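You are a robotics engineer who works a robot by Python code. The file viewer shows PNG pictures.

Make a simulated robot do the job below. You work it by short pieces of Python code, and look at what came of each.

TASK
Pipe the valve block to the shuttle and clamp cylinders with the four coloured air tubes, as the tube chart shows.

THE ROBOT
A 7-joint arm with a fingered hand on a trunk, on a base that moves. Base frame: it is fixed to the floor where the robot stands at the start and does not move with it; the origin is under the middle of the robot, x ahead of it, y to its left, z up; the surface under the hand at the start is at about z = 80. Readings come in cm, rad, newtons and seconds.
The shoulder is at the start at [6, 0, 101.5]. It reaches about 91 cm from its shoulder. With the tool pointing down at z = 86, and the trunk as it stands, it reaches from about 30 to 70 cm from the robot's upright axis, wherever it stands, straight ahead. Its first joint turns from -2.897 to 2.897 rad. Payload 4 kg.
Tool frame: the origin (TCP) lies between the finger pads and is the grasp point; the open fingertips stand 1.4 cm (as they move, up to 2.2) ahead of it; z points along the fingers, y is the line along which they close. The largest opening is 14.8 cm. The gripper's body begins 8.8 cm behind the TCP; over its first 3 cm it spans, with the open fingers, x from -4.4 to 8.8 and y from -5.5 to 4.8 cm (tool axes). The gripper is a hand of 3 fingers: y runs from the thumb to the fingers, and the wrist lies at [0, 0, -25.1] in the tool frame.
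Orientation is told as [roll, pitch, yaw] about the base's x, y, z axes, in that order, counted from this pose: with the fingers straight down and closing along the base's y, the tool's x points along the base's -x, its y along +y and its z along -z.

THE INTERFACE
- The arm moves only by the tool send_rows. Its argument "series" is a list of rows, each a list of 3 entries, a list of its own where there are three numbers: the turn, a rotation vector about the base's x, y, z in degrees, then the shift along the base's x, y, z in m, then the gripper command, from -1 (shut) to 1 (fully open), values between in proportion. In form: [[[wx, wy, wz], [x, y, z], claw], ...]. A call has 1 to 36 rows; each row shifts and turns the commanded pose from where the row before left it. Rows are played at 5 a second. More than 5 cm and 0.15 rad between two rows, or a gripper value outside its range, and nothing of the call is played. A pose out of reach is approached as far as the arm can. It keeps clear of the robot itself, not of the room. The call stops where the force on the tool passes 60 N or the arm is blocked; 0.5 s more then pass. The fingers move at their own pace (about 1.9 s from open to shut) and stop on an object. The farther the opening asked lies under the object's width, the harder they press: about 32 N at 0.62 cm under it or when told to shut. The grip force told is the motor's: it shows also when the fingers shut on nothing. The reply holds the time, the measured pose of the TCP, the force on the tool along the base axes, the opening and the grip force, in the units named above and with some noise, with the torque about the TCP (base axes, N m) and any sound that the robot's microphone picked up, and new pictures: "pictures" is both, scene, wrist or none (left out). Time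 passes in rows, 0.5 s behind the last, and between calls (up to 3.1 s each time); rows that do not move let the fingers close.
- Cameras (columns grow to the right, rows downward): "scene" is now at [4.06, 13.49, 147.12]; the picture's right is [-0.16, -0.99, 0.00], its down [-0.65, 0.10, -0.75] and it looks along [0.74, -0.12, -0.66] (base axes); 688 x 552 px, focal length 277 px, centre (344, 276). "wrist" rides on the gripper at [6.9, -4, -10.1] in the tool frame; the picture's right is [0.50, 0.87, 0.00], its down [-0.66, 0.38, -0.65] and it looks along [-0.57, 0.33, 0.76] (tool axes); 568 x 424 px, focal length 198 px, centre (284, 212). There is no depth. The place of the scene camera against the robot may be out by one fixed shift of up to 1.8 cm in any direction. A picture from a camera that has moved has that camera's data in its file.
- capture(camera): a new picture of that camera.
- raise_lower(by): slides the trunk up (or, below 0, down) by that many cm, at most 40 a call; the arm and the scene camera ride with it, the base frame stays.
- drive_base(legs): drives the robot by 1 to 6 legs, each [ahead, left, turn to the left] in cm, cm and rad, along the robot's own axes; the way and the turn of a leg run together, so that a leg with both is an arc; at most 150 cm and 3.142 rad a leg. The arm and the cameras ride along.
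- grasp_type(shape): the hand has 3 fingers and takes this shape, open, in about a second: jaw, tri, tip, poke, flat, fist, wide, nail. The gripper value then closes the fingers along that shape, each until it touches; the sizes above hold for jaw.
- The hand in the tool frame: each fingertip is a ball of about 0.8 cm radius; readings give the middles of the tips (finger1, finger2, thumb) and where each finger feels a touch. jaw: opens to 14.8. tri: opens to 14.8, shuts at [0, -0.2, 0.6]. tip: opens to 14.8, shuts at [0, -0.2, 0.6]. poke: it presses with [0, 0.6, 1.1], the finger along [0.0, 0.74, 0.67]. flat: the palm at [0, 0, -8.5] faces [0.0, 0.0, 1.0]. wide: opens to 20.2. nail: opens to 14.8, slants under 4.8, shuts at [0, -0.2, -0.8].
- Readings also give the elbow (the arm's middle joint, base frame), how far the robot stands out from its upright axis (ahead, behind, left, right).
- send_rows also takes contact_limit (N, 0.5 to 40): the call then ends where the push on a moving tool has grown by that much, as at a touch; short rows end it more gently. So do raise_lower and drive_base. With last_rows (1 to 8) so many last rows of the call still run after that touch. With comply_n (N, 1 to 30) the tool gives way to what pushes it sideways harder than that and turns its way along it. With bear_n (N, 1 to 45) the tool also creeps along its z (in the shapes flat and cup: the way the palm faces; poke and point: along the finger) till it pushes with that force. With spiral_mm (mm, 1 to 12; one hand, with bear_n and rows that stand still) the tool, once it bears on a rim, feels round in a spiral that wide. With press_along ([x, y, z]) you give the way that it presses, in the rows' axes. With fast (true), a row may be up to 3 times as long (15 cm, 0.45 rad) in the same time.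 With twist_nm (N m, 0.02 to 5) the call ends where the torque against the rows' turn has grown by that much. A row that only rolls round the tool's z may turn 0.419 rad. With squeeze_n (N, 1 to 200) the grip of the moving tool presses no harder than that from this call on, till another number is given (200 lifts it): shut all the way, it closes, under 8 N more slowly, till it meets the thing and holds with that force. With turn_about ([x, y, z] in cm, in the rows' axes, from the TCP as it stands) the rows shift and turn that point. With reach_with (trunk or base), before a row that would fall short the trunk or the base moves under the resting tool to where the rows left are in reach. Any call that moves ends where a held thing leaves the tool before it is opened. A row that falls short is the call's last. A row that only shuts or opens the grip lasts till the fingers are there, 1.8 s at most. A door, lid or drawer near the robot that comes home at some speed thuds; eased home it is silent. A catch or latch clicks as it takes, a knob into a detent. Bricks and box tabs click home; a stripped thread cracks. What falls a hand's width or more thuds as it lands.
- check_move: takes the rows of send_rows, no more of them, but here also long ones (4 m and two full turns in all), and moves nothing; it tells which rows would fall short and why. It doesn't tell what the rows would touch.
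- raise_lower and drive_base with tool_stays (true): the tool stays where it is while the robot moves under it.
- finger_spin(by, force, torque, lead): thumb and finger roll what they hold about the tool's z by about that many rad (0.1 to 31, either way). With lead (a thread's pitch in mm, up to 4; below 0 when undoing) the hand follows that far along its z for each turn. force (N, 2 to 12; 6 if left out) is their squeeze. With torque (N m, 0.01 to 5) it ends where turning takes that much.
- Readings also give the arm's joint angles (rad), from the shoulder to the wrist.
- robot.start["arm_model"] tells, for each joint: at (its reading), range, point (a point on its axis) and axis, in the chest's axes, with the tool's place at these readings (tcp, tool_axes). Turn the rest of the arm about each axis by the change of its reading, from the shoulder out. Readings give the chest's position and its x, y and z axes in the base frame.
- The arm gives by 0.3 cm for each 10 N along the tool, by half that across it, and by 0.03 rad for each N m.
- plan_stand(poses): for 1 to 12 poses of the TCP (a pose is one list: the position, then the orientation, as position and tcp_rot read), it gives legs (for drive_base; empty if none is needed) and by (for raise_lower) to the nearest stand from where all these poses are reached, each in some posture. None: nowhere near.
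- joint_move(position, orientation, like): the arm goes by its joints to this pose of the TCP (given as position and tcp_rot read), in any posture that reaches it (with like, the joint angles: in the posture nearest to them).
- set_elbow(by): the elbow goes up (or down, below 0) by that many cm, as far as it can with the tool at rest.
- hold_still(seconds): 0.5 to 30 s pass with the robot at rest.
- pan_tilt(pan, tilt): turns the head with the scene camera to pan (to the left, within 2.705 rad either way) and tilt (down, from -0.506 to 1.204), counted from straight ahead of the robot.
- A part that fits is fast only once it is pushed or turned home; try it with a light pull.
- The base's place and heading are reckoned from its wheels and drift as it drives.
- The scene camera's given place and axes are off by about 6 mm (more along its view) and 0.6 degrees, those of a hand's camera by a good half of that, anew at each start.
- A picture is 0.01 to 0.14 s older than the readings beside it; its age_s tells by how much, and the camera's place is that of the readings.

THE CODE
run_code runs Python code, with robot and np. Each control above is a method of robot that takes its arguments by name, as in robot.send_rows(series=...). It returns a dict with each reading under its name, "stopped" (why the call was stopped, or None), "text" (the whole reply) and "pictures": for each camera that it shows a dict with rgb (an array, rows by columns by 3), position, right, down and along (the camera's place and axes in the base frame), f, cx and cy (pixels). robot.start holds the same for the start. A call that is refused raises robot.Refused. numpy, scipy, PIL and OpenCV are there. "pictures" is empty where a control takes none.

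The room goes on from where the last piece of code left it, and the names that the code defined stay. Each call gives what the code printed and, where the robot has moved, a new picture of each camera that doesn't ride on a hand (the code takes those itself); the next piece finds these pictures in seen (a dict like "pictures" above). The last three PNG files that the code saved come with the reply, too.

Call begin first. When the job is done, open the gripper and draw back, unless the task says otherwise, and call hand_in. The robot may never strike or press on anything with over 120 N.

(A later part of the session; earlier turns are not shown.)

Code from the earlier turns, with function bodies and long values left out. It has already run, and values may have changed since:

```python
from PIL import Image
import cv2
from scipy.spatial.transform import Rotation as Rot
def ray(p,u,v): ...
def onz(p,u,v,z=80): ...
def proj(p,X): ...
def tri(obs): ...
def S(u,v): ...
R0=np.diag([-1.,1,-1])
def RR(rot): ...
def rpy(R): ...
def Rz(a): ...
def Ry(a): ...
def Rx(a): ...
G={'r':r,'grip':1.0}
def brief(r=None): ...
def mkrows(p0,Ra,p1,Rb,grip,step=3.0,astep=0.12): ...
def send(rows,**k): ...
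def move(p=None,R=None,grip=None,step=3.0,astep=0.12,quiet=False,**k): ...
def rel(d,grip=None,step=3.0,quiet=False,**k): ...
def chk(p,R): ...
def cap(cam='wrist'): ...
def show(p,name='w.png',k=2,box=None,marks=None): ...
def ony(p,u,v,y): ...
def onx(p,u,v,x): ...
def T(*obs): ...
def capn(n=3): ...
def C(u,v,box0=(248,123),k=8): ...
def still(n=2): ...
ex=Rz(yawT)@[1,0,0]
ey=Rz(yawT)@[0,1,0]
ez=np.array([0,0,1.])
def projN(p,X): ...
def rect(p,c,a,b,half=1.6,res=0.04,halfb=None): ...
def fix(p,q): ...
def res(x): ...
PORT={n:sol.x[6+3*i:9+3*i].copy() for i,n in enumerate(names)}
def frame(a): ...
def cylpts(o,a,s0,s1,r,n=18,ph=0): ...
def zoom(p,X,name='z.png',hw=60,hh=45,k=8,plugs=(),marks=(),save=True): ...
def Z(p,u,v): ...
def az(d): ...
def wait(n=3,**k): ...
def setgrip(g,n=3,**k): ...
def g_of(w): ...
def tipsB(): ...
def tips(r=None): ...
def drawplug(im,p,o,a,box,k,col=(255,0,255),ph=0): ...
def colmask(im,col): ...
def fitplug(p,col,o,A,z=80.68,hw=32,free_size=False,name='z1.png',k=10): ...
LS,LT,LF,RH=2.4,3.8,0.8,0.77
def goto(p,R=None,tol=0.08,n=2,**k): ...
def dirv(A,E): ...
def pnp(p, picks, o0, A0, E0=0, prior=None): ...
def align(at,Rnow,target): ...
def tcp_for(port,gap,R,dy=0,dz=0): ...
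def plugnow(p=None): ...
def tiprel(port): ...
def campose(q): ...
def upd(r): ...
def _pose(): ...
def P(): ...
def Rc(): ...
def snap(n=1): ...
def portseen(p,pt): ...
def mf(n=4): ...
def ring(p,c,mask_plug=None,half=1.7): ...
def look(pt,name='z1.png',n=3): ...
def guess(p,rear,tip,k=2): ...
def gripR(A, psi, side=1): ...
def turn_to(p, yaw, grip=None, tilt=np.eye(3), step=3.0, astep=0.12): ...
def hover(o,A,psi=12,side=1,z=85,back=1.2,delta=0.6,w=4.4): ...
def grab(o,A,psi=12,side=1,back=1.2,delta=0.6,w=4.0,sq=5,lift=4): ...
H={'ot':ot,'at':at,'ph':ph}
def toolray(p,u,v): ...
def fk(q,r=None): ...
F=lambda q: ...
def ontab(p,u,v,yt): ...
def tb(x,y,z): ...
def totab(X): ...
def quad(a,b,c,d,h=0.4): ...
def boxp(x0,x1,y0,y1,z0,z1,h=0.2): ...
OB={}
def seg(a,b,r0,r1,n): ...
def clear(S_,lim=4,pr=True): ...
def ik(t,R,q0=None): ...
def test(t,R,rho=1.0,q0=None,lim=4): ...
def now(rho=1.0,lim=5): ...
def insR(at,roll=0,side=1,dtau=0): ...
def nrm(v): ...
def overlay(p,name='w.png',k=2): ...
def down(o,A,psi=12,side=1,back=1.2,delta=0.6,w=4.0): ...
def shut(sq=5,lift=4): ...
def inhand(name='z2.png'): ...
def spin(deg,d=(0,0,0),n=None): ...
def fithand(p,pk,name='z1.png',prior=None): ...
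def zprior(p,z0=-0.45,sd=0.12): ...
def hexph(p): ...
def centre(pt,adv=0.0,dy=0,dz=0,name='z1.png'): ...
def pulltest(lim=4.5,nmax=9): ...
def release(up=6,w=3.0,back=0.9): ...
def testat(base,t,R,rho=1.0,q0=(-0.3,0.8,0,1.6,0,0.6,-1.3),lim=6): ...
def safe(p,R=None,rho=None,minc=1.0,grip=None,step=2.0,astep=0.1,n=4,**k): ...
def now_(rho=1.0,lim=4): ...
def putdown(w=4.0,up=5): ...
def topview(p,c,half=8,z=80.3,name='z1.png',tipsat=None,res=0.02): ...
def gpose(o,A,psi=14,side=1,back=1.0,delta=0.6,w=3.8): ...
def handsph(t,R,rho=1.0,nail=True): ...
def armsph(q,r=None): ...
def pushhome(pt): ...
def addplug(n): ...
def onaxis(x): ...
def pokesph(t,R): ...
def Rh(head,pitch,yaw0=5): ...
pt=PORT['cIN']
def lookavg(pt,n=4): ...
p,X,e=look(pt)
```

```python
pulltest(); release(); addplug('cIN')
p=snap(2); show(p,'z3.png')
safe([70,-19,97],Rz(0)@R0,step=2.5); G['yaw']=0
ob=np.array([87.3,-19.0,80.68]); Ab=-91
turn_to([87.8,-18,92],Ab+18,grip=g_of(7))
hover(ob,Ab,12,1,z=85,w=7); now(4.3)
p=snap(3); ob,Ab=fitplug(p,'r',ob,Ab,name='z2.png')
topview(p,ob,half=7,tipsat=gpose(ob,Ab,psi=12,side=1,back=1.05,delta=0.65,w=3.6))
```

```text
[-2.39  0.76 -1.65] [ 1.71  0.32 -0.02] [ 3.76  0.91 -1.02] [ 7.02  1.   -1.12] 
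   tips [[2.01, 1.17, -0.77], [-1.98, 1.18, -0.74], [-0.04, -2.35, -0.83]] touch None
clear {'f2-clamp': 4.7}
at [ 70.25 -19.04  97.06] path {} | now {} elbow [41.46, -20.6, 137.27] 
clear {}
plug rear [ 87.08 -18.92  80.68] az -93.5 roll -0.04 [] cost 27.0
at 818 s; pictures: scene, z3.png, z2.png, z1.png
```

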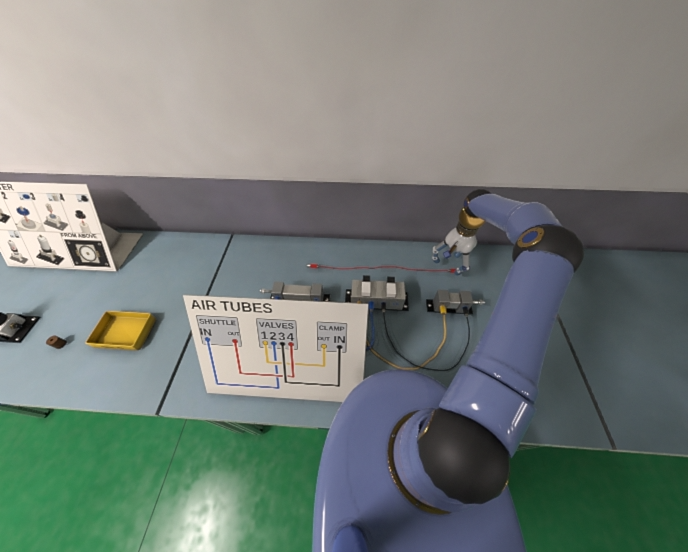

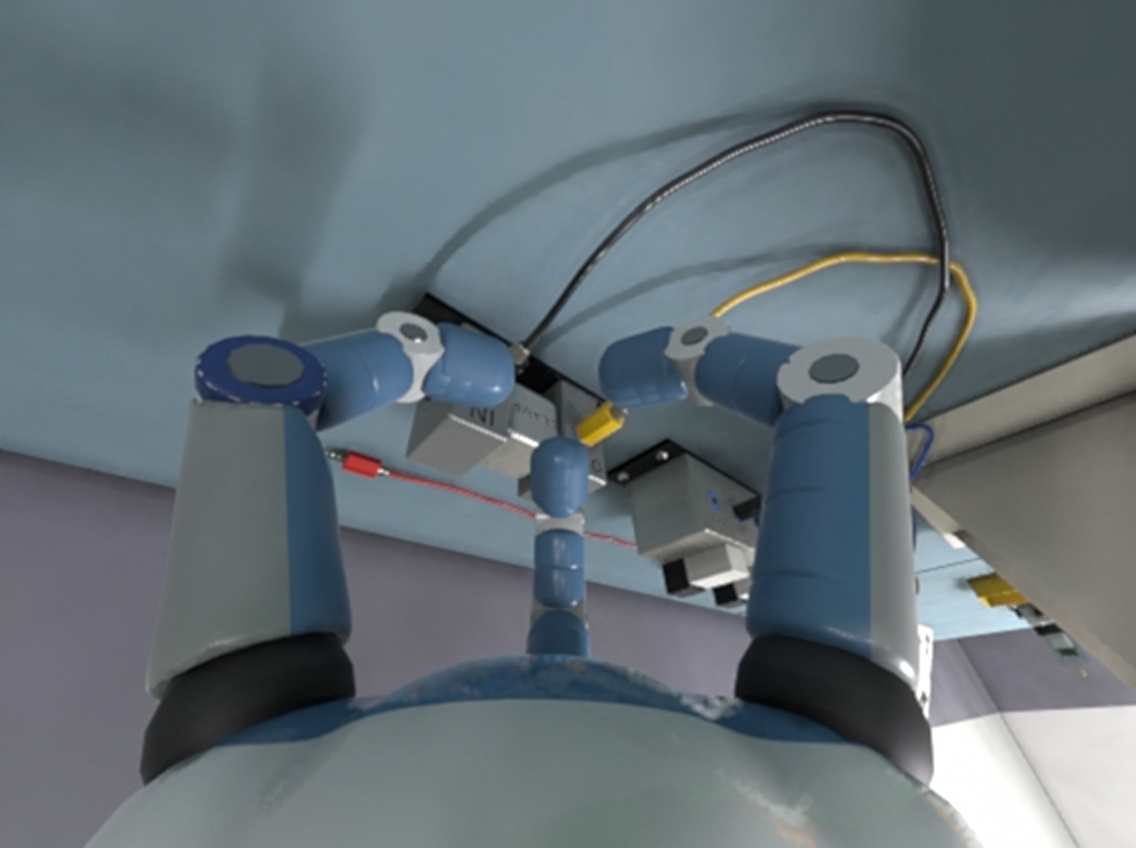

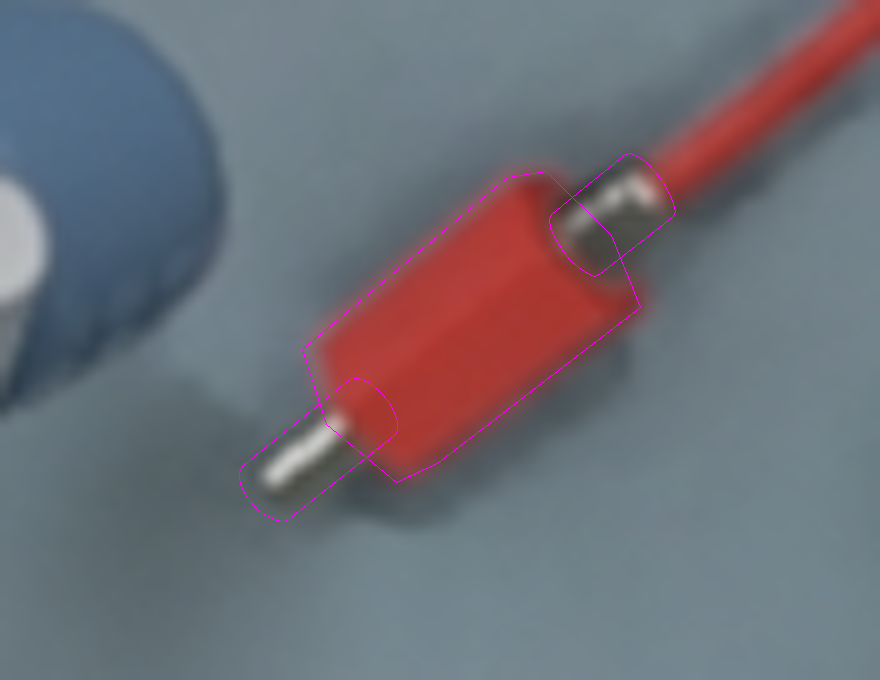

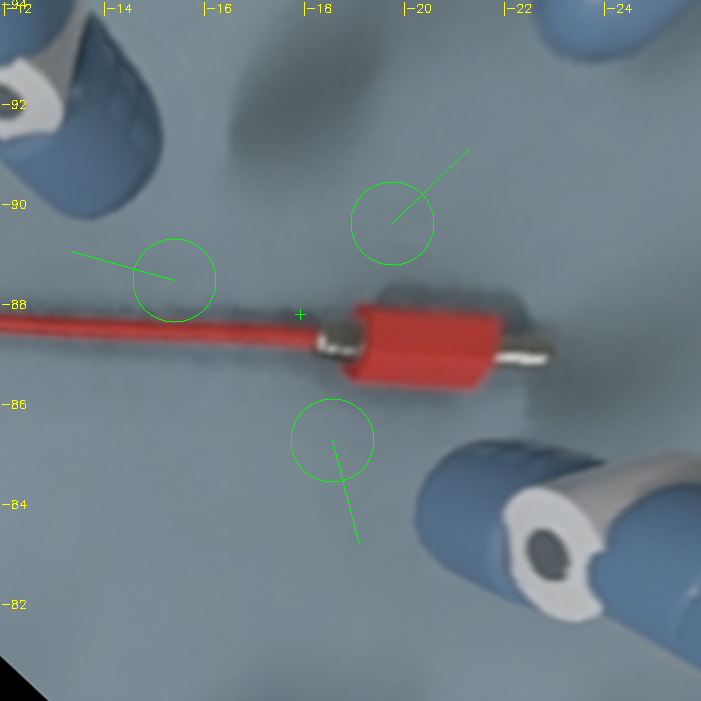

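```python
p=down(ob,Ab,psi=12,side=1,back=1.05,delta=0.72,w=3.6); Image.fromarray(G['i1']).save('z3.png')
p=shut(lift=4)
setgrip(-1,4,squeeze_n=9); wait(3); brief(); tips(); p=inhand()
```

```text
t 823.4 pos [87.77, -18.07, 79.9] rot [0.002, 0.0, -1.306] F [0.7, 0.6, 0.9] T [-0.01, 0.01, 0.02] w 3.69 ff 0.1 stop stopped in row 17: the force on the tool changed by as much as was asked; the commanded pose now lies on the row's line, as far along as the tool got
    touch [None, [-1.82, 0.73, -0.02], [0.05, -2.52, 0.0]]
    joints allow a turn about the tool's z of [3.84, -2.793]
    stopped in row 17 the force on the tool changed by as much as was asked; the commanded pose now lies on the row's line, as far along as the tool got
down at [ 87.86 -18.1   79.87]
t 826.9 pos [87.69, -18.02, 79.77] rot [0.002, 0.0, -1.306] F [-1.3, 0.7, 1.5] T [-0.02, 0.01, -0.04] w 0.71 ff 3.6 stop None
    mean force [-0.36, -0.34, 1.5]
    touch [None, None, [-0.17, -1.3, -0.4]]
    joints allow a turn about the tool's z of [3.84, -2.793]
   tips [[0.18, 0.19, -0.86], [-1.02, 0.53, -0.91], [-0.09, -1.41, -0.88]] touch [None, None, [-0.17, -1.3, -0.4]]
t 829.1 pos [87.74, -17.98, 83.82] rot [0.002, 0.002, -1.306] F [0.7, 0.2, 0.1] T [-0.01, -0.01, -0.01] w 0.65 ff 2.8 stop None
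    mean force [0.21, 0.36, -0.15]
    joints allow a turn about the tool's z of [3.84, -2.793]
   tips [[0.26, 0.27, -0.73], [-1.02, 0.53, -0.91], [-0.08, -1.43, -0.81]] touch None
t 830.7 pos [87.74, -17.98, 83.82] rot [0.002, 0.002, -1.306] F [1.0, 0.1, 0.2] T [-0.01, 0.0, 0.02] w 0.54 ff 4.0 stop None
    mean force [-0.01, 0.05, -0.2]
    touch [None, None, [-0.62, -0.88, -0.64]]
    joints allow a turn about the tool's z of [3.84, -2.793]
   tips [[0.26, 0.27, -0.73], [-1.02, 0.53, -0.91], [-0.08, -1.43, -0.81]] touch [None, None, [-0.62, -0.88, -0.64]]
at 831 s; pictures: scene, z3.png, z1.png, z2.png
```

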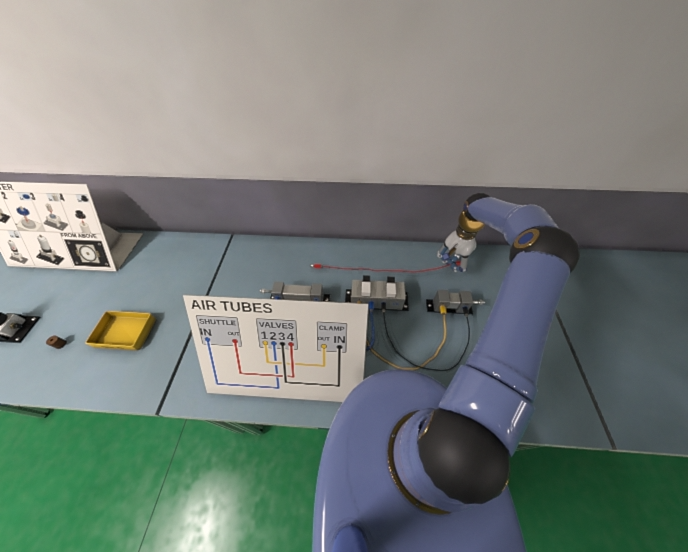

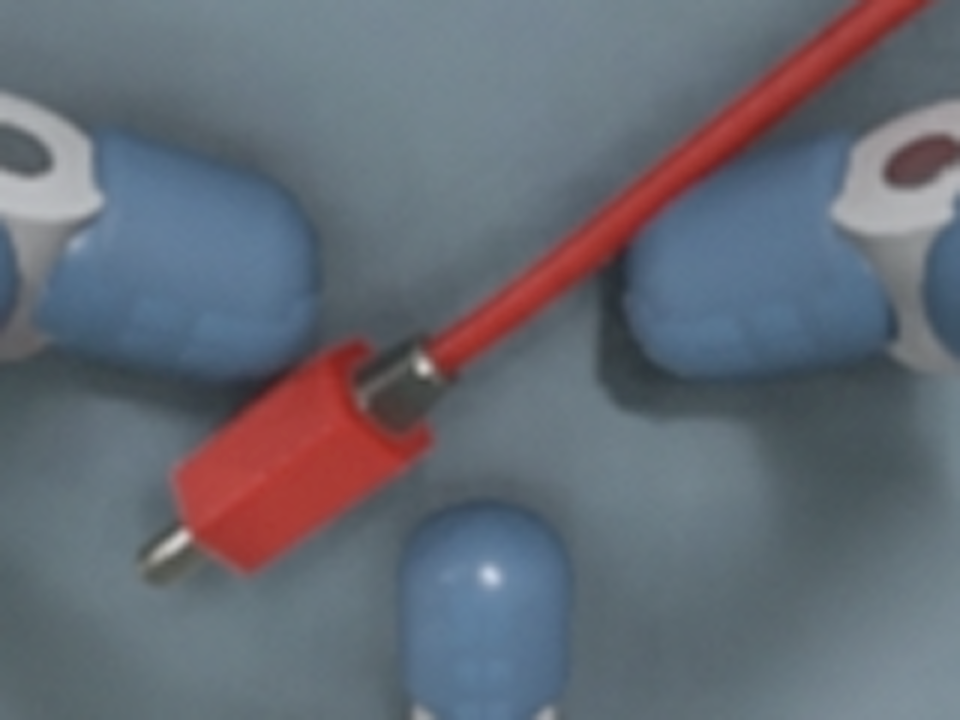

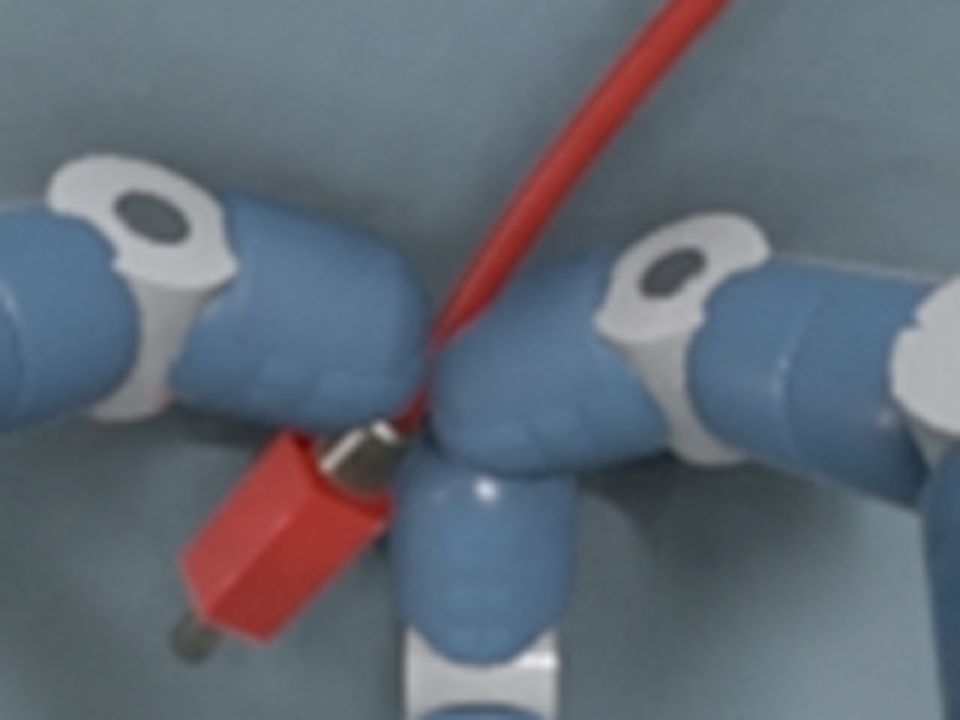

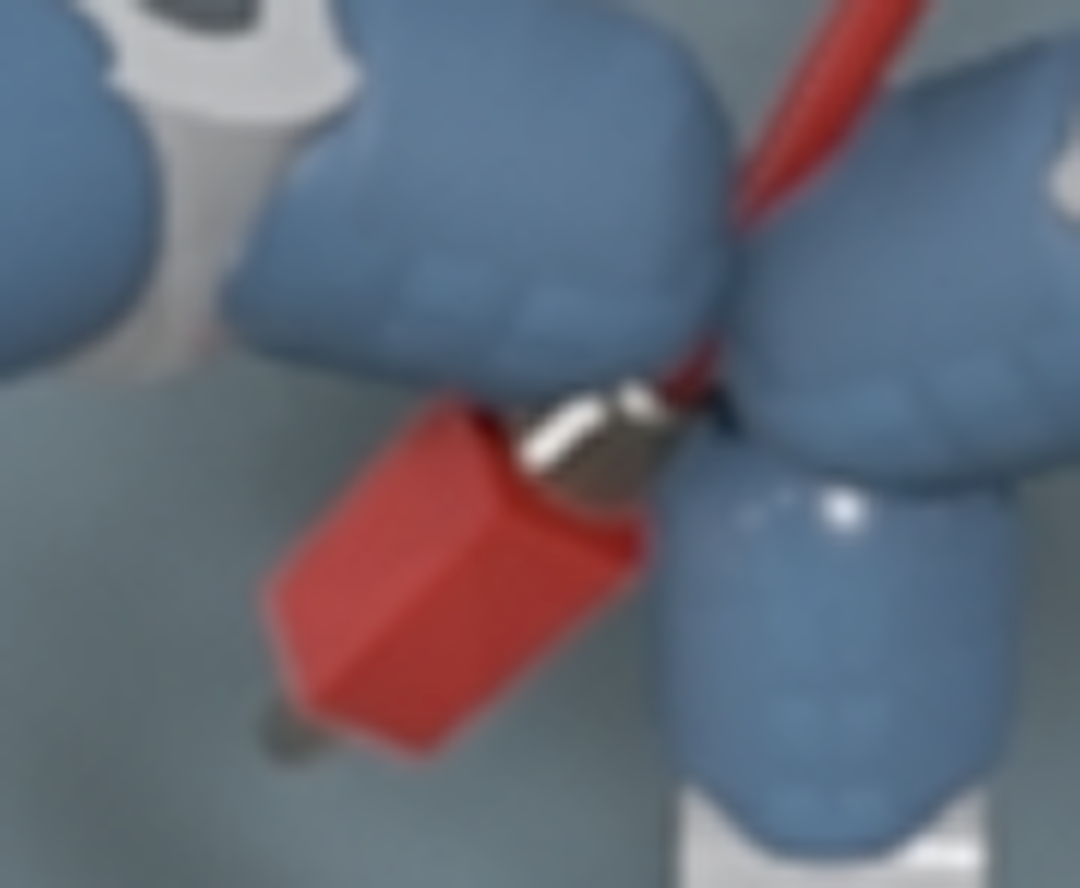

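```python
fithand(p,[(LS,0,258,595),(LS,1,303,708),(LS,2,425,765),(0,0,455,390),(0,1,503,510),(0,2,632,578)],name='z1.png',prior=zprior(p,-0.42))
pt=PORT['v4']
for roll in (15,22,28,36):
    Ri=insR(H['at'],roll,1,0); print(roll,Rot.from_matrix(Ri@R0.T).as_euler('xyz',degrees=True)); test(tcp_for(pt,-1.55,Ri),Ri,0.9,q0=[1.08,1.22,1.02,2.21,-1.3,0.46,-0.76])
for k in ('valve','shuttle','clamp','chart'): print(k,OB[k].min(0),OB[k].max(0))
s=cap('scene'); o_,A_=guess(s,(321,266.5),(310,265.5),k=1); print(o_,A_,totab(o_))
```

```text
rear [ 87.29 -19.57  84.24] az -81.5 el -9.7 rms 0.32 sd [0.05 0.08 0.1  0.56 0.72]
 in tool: rear [-1.41 -0.74 -0.44] axis [-0.98 -0.11  0.17] tip [-5.08 -1.16  0.19]
 angle from finger2 36.5 tau 9.6 rear ahead 1.39
15 [ 14.09 -10.91  -0.15]
ik err 0.01 [ 1.03  1.1   1.    2.29 -1.64  0.54 -0.42] elbow [ 49.39 -22.18 128.69] clear {'f1-valve': 3.8, 'f1-pv3': 1.7, 'f2-valve': -0.0, 'f2-pv3': 0.8, 'th-valve': 2.8, 'th-pv3': 2.8}
22 [ 21.21 -11.3   -1.52]
ik err 0.01 [ 1.1   1.12  0.97  2.27 -1.5   0.42 -0.62] elbow [ 47.78 -23.57 128.09] clear {'f1-valve': 3.8, 'f1-pv3': 1.8, 'f2-valve': 0.0, 'f2-pv3': 1.1, 'th-valve': 2.8, 'th-pv3': 2.8}
28 [ 27.33 -11.49  -2.73]
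ik err 0.00 [ 1.19  1.2   1.    2.24 -1.35  0.41 -0.83] elbow [ 45.67 -25.81 125.57] clear {'f1-valve': 3.8, 'f1-pv3': 1.9, 'f2-valve': 0.1, 'f2-pv3': 1.3, 'th-valve': 2.8, 'th-pv3': 2.8}
36 [ 35.49 -11.56  -4.37]
ik err 0.01 [ 1.33  1.38  1.08  2.2  -1.22  0.49 -1.08] elbow [ 41.98 -28.73 120.09] clear {'f1-valve': 3.8, 'f1-pv3': 2.0, 'f2-valve': 0.1, 'f2-pv3': 1.5, 'th-valve': 2.8, 'th-pv3': 2.7}
valve [71.68  5.2  80.  ] [79.5 21.8 88.9]
shuttle [71.57 31.2  80.  ] [76.   52.   86.75]
clamp [ 71.47 -21.    80.  ] [75.2  -4.9  86.75]
chart [42.9 17.  80. ] [ 61.   59.3 106.6]
[88.05 25.79 80.68] 82.9689966775487 [86.03 31.86 80.68]
at 831 s; pictures: z1.png
```

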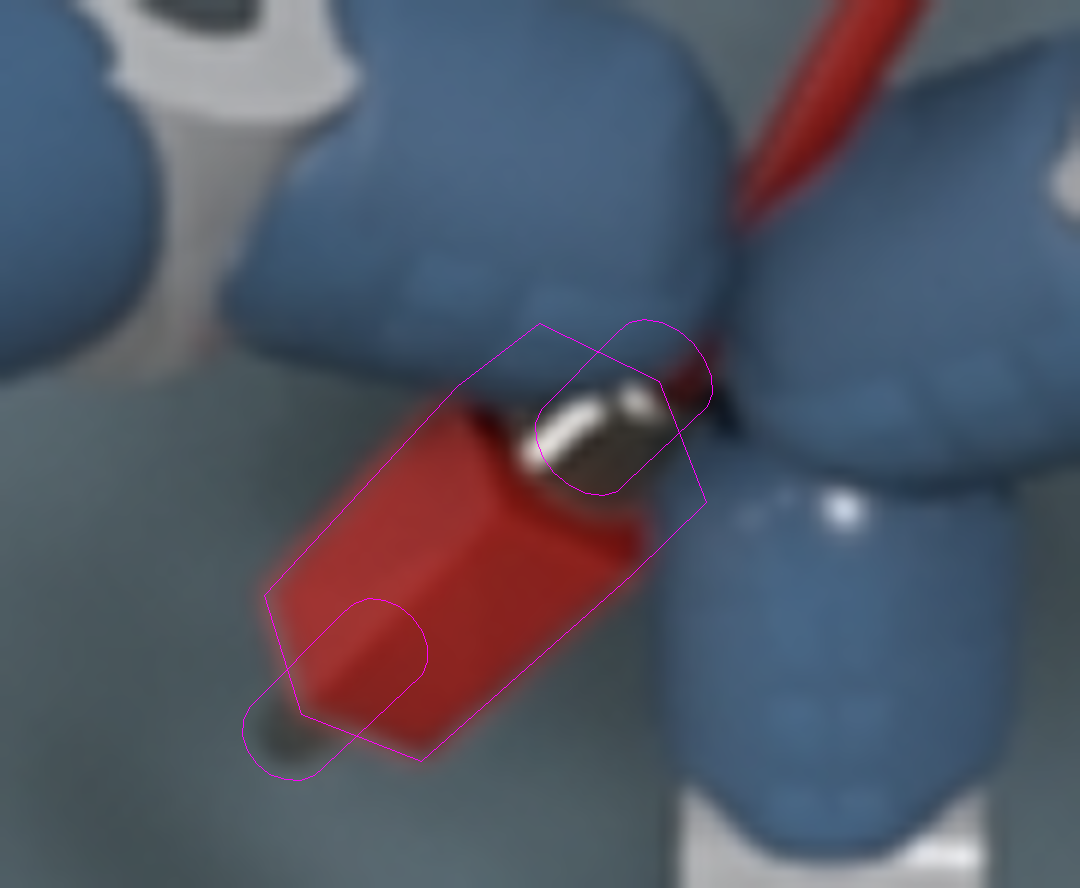

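```python
safe(tb(87,-8,98),Rh(-80,8,7),rho=0.9,step=1.6,astep=0.07)
safe(tb(85,4,111),Rh(-60,25,7),rho=0.9,step=1.6,astep=0.07)
safe(tb(82,20,122),Rh(-30,35,7),rho=0.9,step=1.6,astep=0.07)
safe(tb(73,26,122),Rh(-10,25,7),rho=0.9,step=1.2,astep=0.07)
wait(3); s=cap('scene'); show(s,'z1.png',k=4,box=(230,130,490,330)); p=snap(2); show(p,'z2.png')
```

```text
at [ 86.34 -14.11  97.99] path {} | now {} elbow [55.46, -11.36, 134.36] 
at [ 85.07  -1.85 111.  ] path {} | now {} elbow [50.08, -2.32, 142.52] 
at [ 83.14  14.18 122.13] path {} | now {} elbow [44.54, 2.39, 146.56] 
at [ 74.59  20.81 121.74] path {} | now {} elbow [38.92, 2.93, 148.25]
at 843 s; pictures: scene, z1.png, z2.png
```

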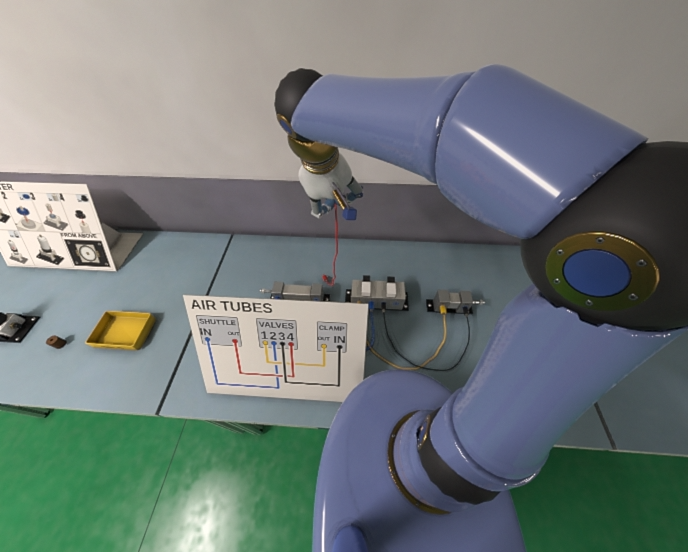

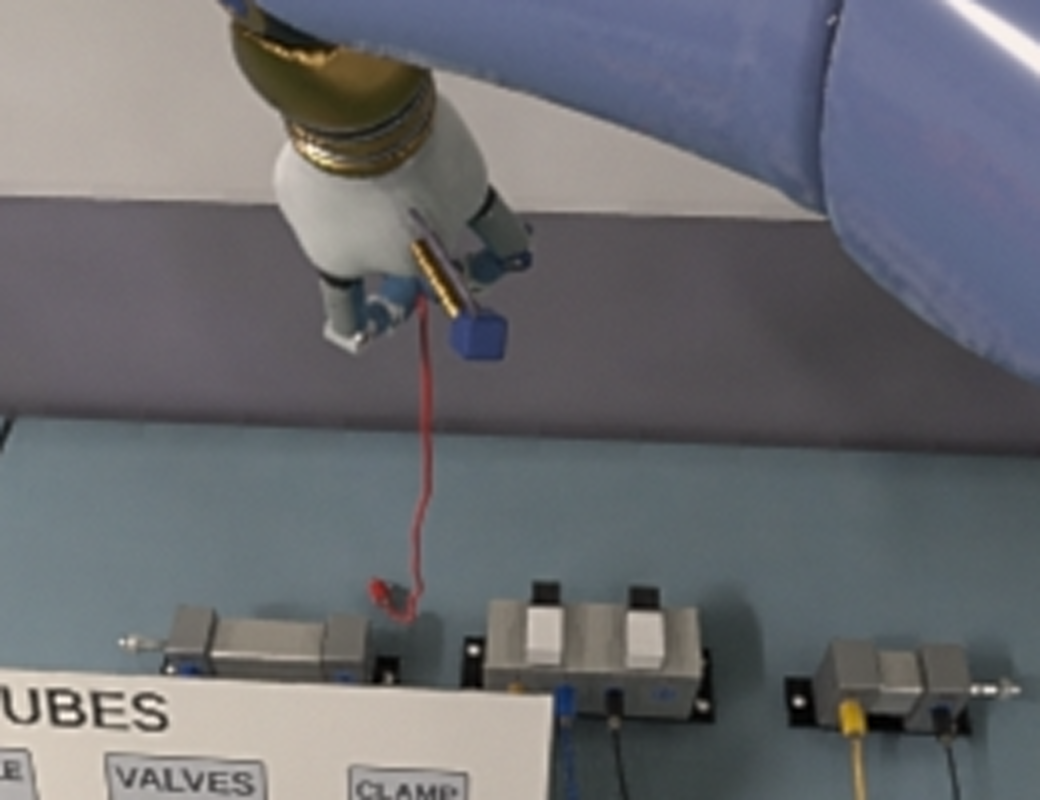

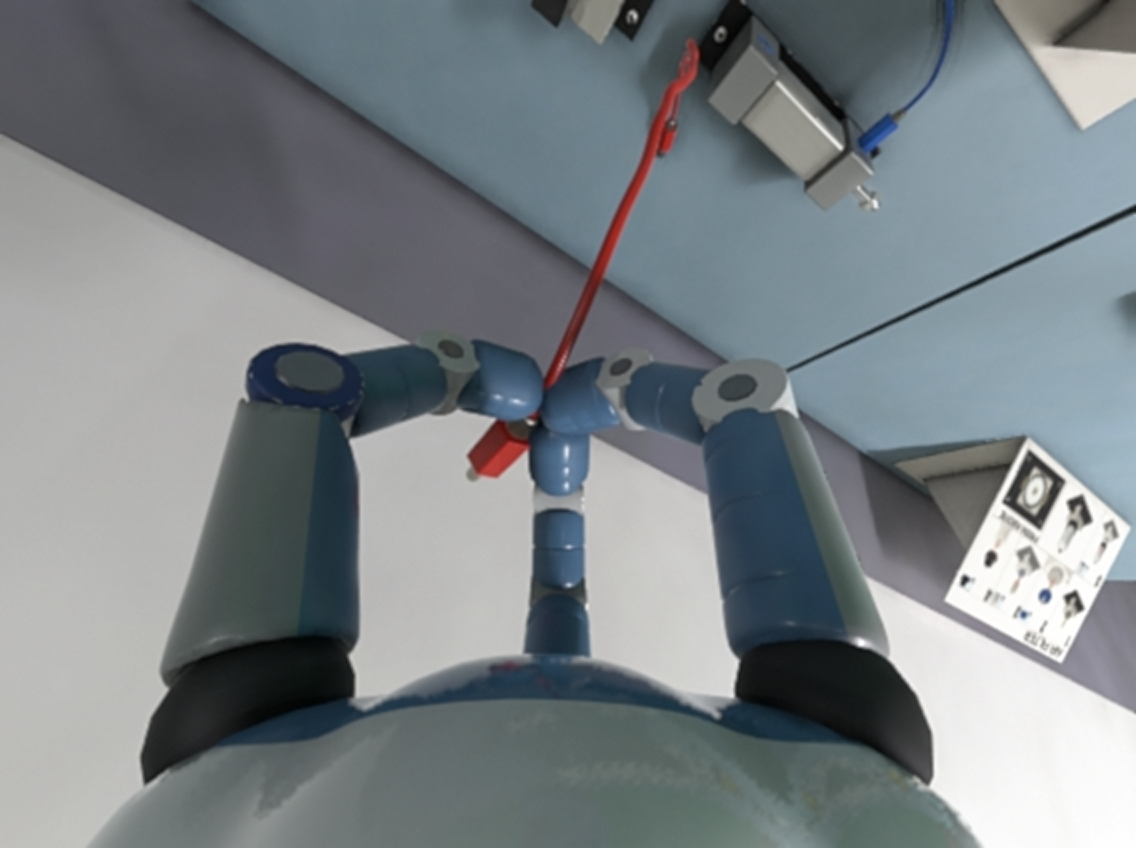

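```python
safe(tb(83,28,127),Rh(-4,45,7),rho=0.9,step=1.0,astep=0.07)
safe(tb(86,28,133),Rh(-4,52,7),rho=0.9,step=1.0,astep=0.07)
safe(tb(94.5,28,133),Rh(-4,52,7),rho=0.9,step=0.8,astep=0.07); wait(8)
safe(tb(94.5,28,129),Rh(-4,52,7),rho=0.9,step=0.8,astep=0.07)
safe(tb(90,27.5,125),Rh(-4,48,7),rho=0.9,step=1.0,astep=0.07)
safe(tb(84,27,118),Rh(-4,35,7),rho=0.9,step=1.2,astep=0.07)
wait(2); s=cap('scene'); i1=s['rgb'][130:330,230:490]
safe(tb(77,26.5,109),Rh(-10,18,7),rho=0.9,step=1.2,astep=0.07)
wait(3); s=cap('scene'); Image.fromarray(cv2.resize(np.hstack([i1,s['rgb'][130:330,230:490]]),None,fx=3,fy=3,interpolation=cv2.INTER_CUBIC)).save('z1.png'); p=snap(2); show(p,'z2.png')
```

```text
at [ 84.98  22.08 127.25] path {} | now {} elbow [41.82, 2.86, 147.33] 
at [ 87.72  21.99 132.92] path {} | now {} elbow [42.88, 3.07, 146.96] 
at [ 96.17  21.45 133.08] path {} | now {} elbow [50.68, 3.63, 142.95] 
at [ 96.28  21.26 129.  ] path {} | now {} elbow [50.61, 2.83, 143.19] 
at [ 91.58  21.28 124.92] path {} | now {} elbow [47.85, 2.38, 144.9] 
at [ 85.62  20.83 117.96] path {} | now {} elbow [46.83, 1.57, 145.2] 
at [ 78.73  21.09 109.04] path {} | now {} elbow [49.29, 0.95, 143.74]
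at 866 s; pictures: scene, z1.png, z2.png
```

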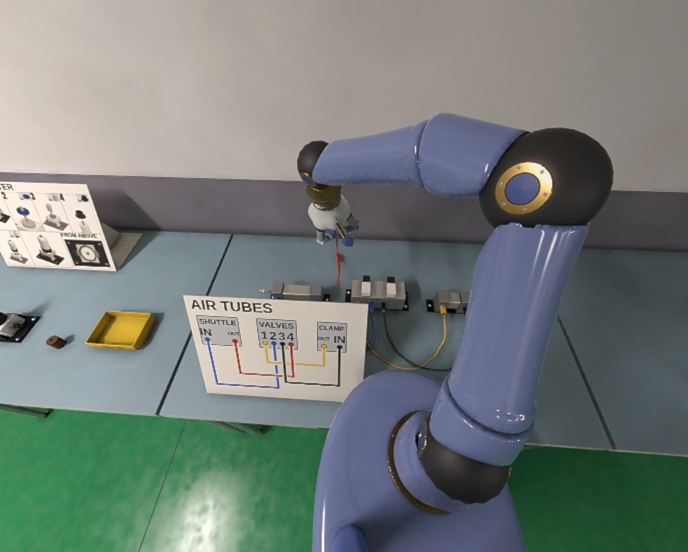

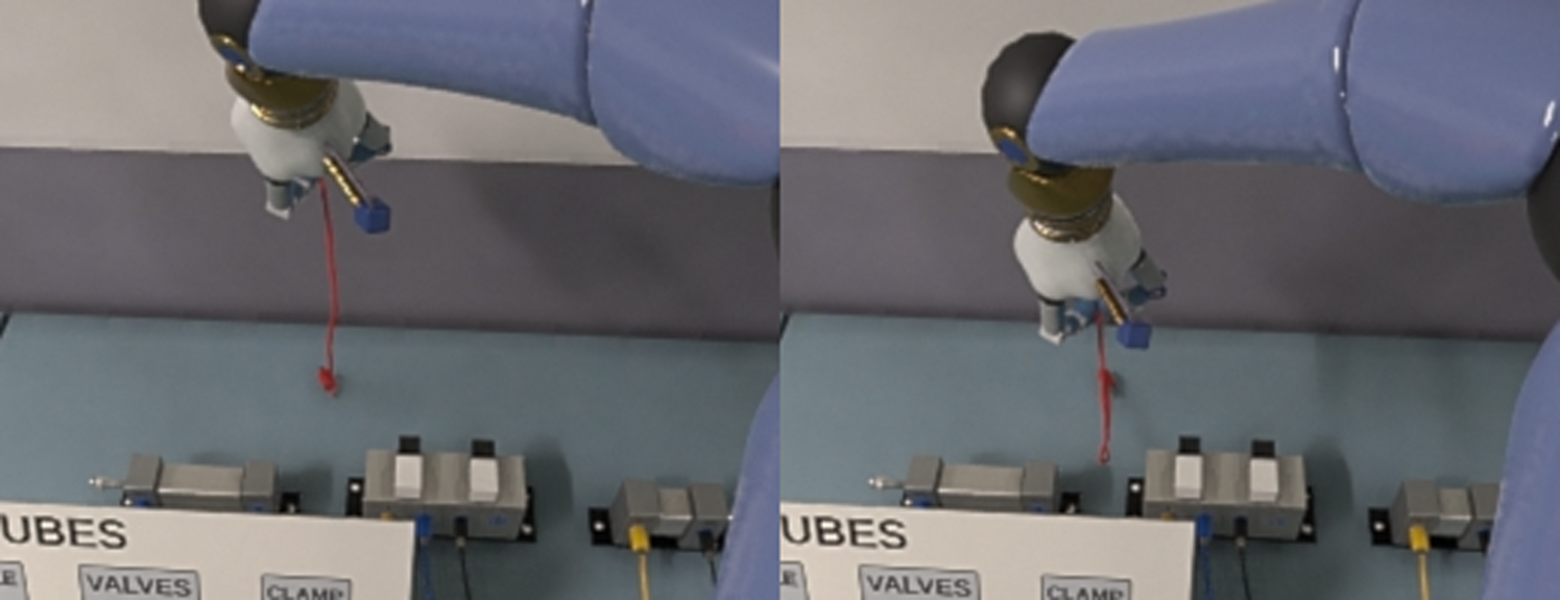

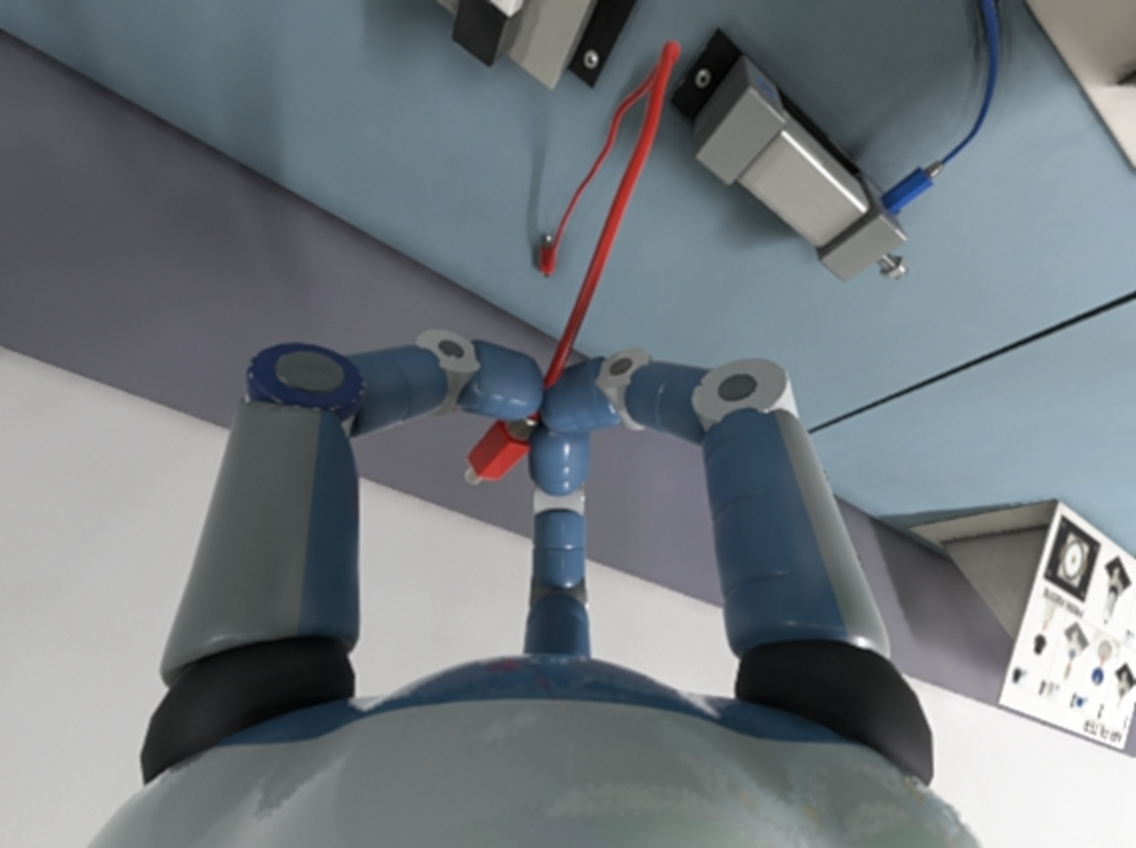

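```python
Ri=insR(H['at'],30,1,1)
safe(tb(72,25,102),Rh(-12,5,7),rho=0.9,step=1.2,astep=0.07)
safe(tb(68,19,96),Rx(15)@Rh(-12,5,7),rho=0.9,step=1.0,astep=0.07)
p=snap(2); show(p,'z3.png')
safe(tcp_for(pt,3.0,Ri,dy=3,dz=7.5),Ri,rho=0.9,step=1.0,astep=0.07)
safe(tcp_for(pt,3.0,Ri,dy=-0.5,dz=3.5),Ri,rho=0.9,step=0.8,astep=0.07,contact_limit=3)
wait(3); tips(); print(mf()); s=cap('scene'); show(s,'z1.png',k=4,box=(280,220,520,400)); p=snap(2); show(p,'z2.png')
```

```text
at [ 73.48  19.77 102.05] path {} | now {} elbow [51.69, -0.8, 141.72] 
at [69.05 14.27 95.91] path {'cam-chart': 1.1, 'palm-chart': 4.0} | now {'palm-chart': 3.8, 'cam-chart': 2.6} elbow [49.35, -9.41, 141.02] 
at [64.17  7.46 90.97] path {'palm-chart': 3.0, 'cam-chart': 3.4, 'f1-chart': 4.0} | now {} elbow [43.44, -20.6, 136.33] 
at [63.73  3.72 87.26] path {} | now {} elbow [43.15, -23.09, 132.92] 
   tips [[0.26, 0.27, -0.73], [-1.02, 0.53, -0.91], [-0.08, -1.43, -0.81]] touch None
[ 0.05  0.23 -0.25]
at 877 s; pictures: scene, z3.png, z1.png, z2.png
```

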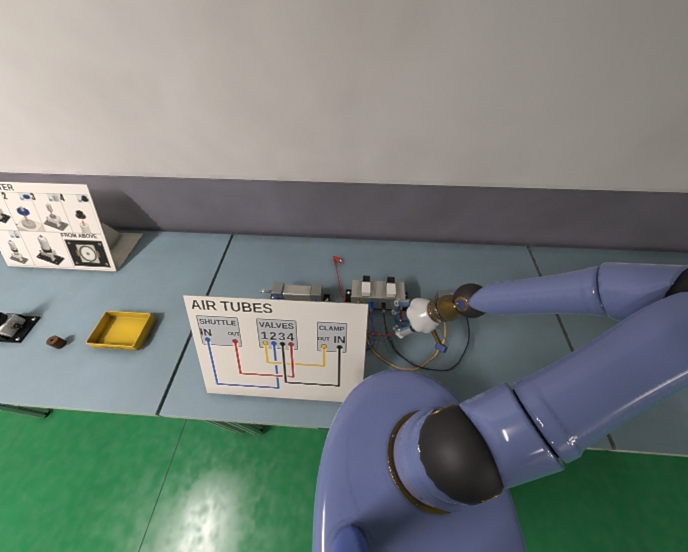

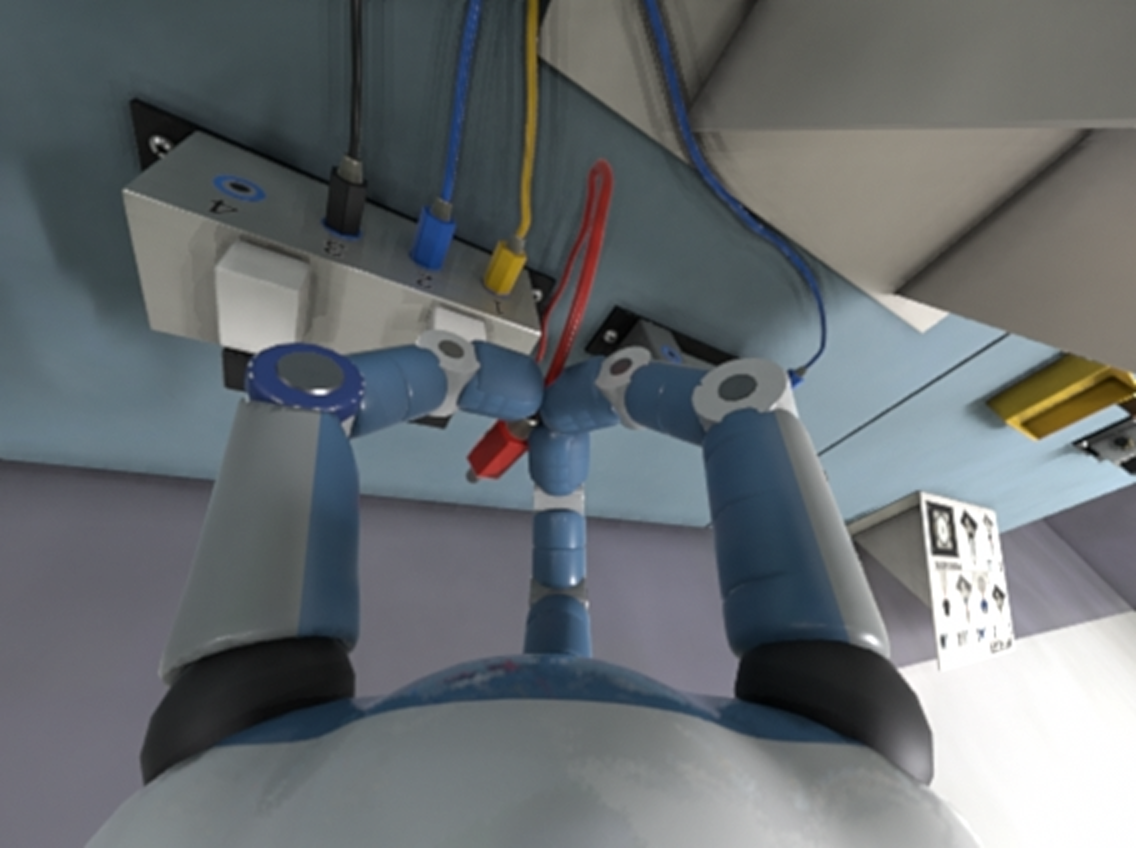

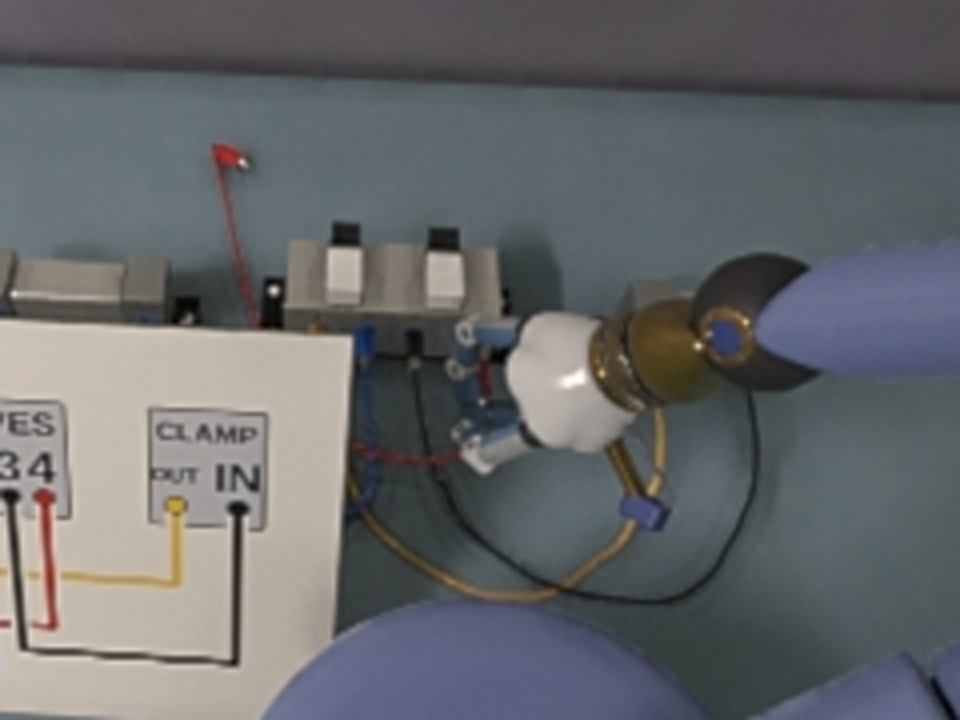

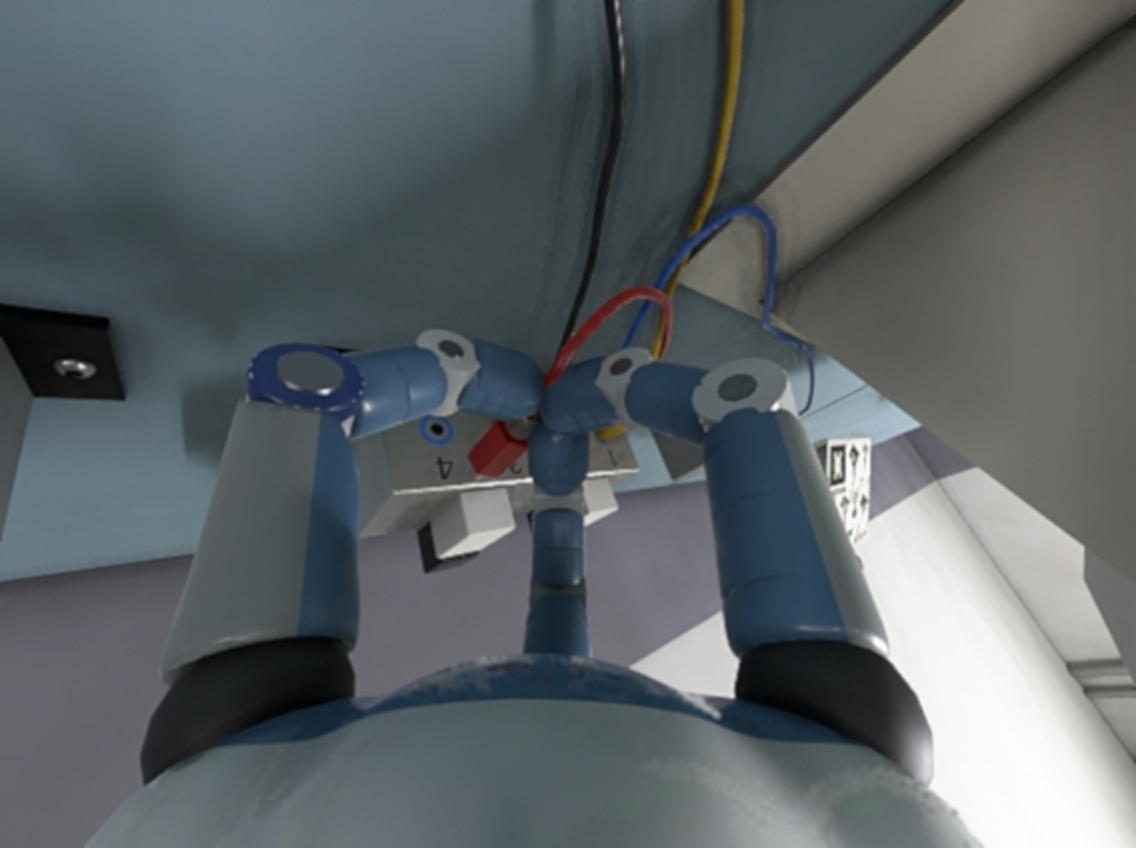

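```python
safe(tcp_for(pt,1.4,Ri),Ri,rho=0.9,step=0.6,contact_limit=3)
wait(2); tips(); print(mf())
p=inhand(); show(p,'z3.png'); look(pt);
```

```text
at [65.6   4.12 83.56] path {'f2-pv3': 1.9, 'f1-pv3': 3.2, 'f2-valve': 3.0, 'th-pv3': 3.6} | now {'f1-pv3': 3.2, 'f2-valve': 2.9, 'f2-pv3': 1.9, 'th-pv3': 3.6} elbow [46.58, -22.42, 131.44] 
   tips [[0.26, 0.27, -0.73], [-1.02, 0.53, -0.91], [-0.08, -1.43, -0.81]] touch None
[-0.33 -0.17 -0.22]
ring [71.93  2.9  83.94] score 0.98 model tip rel [-1.28 -0.14 -0.02]
at 880 s; pictures: scene, z2.png, z3.png, z1.png
```

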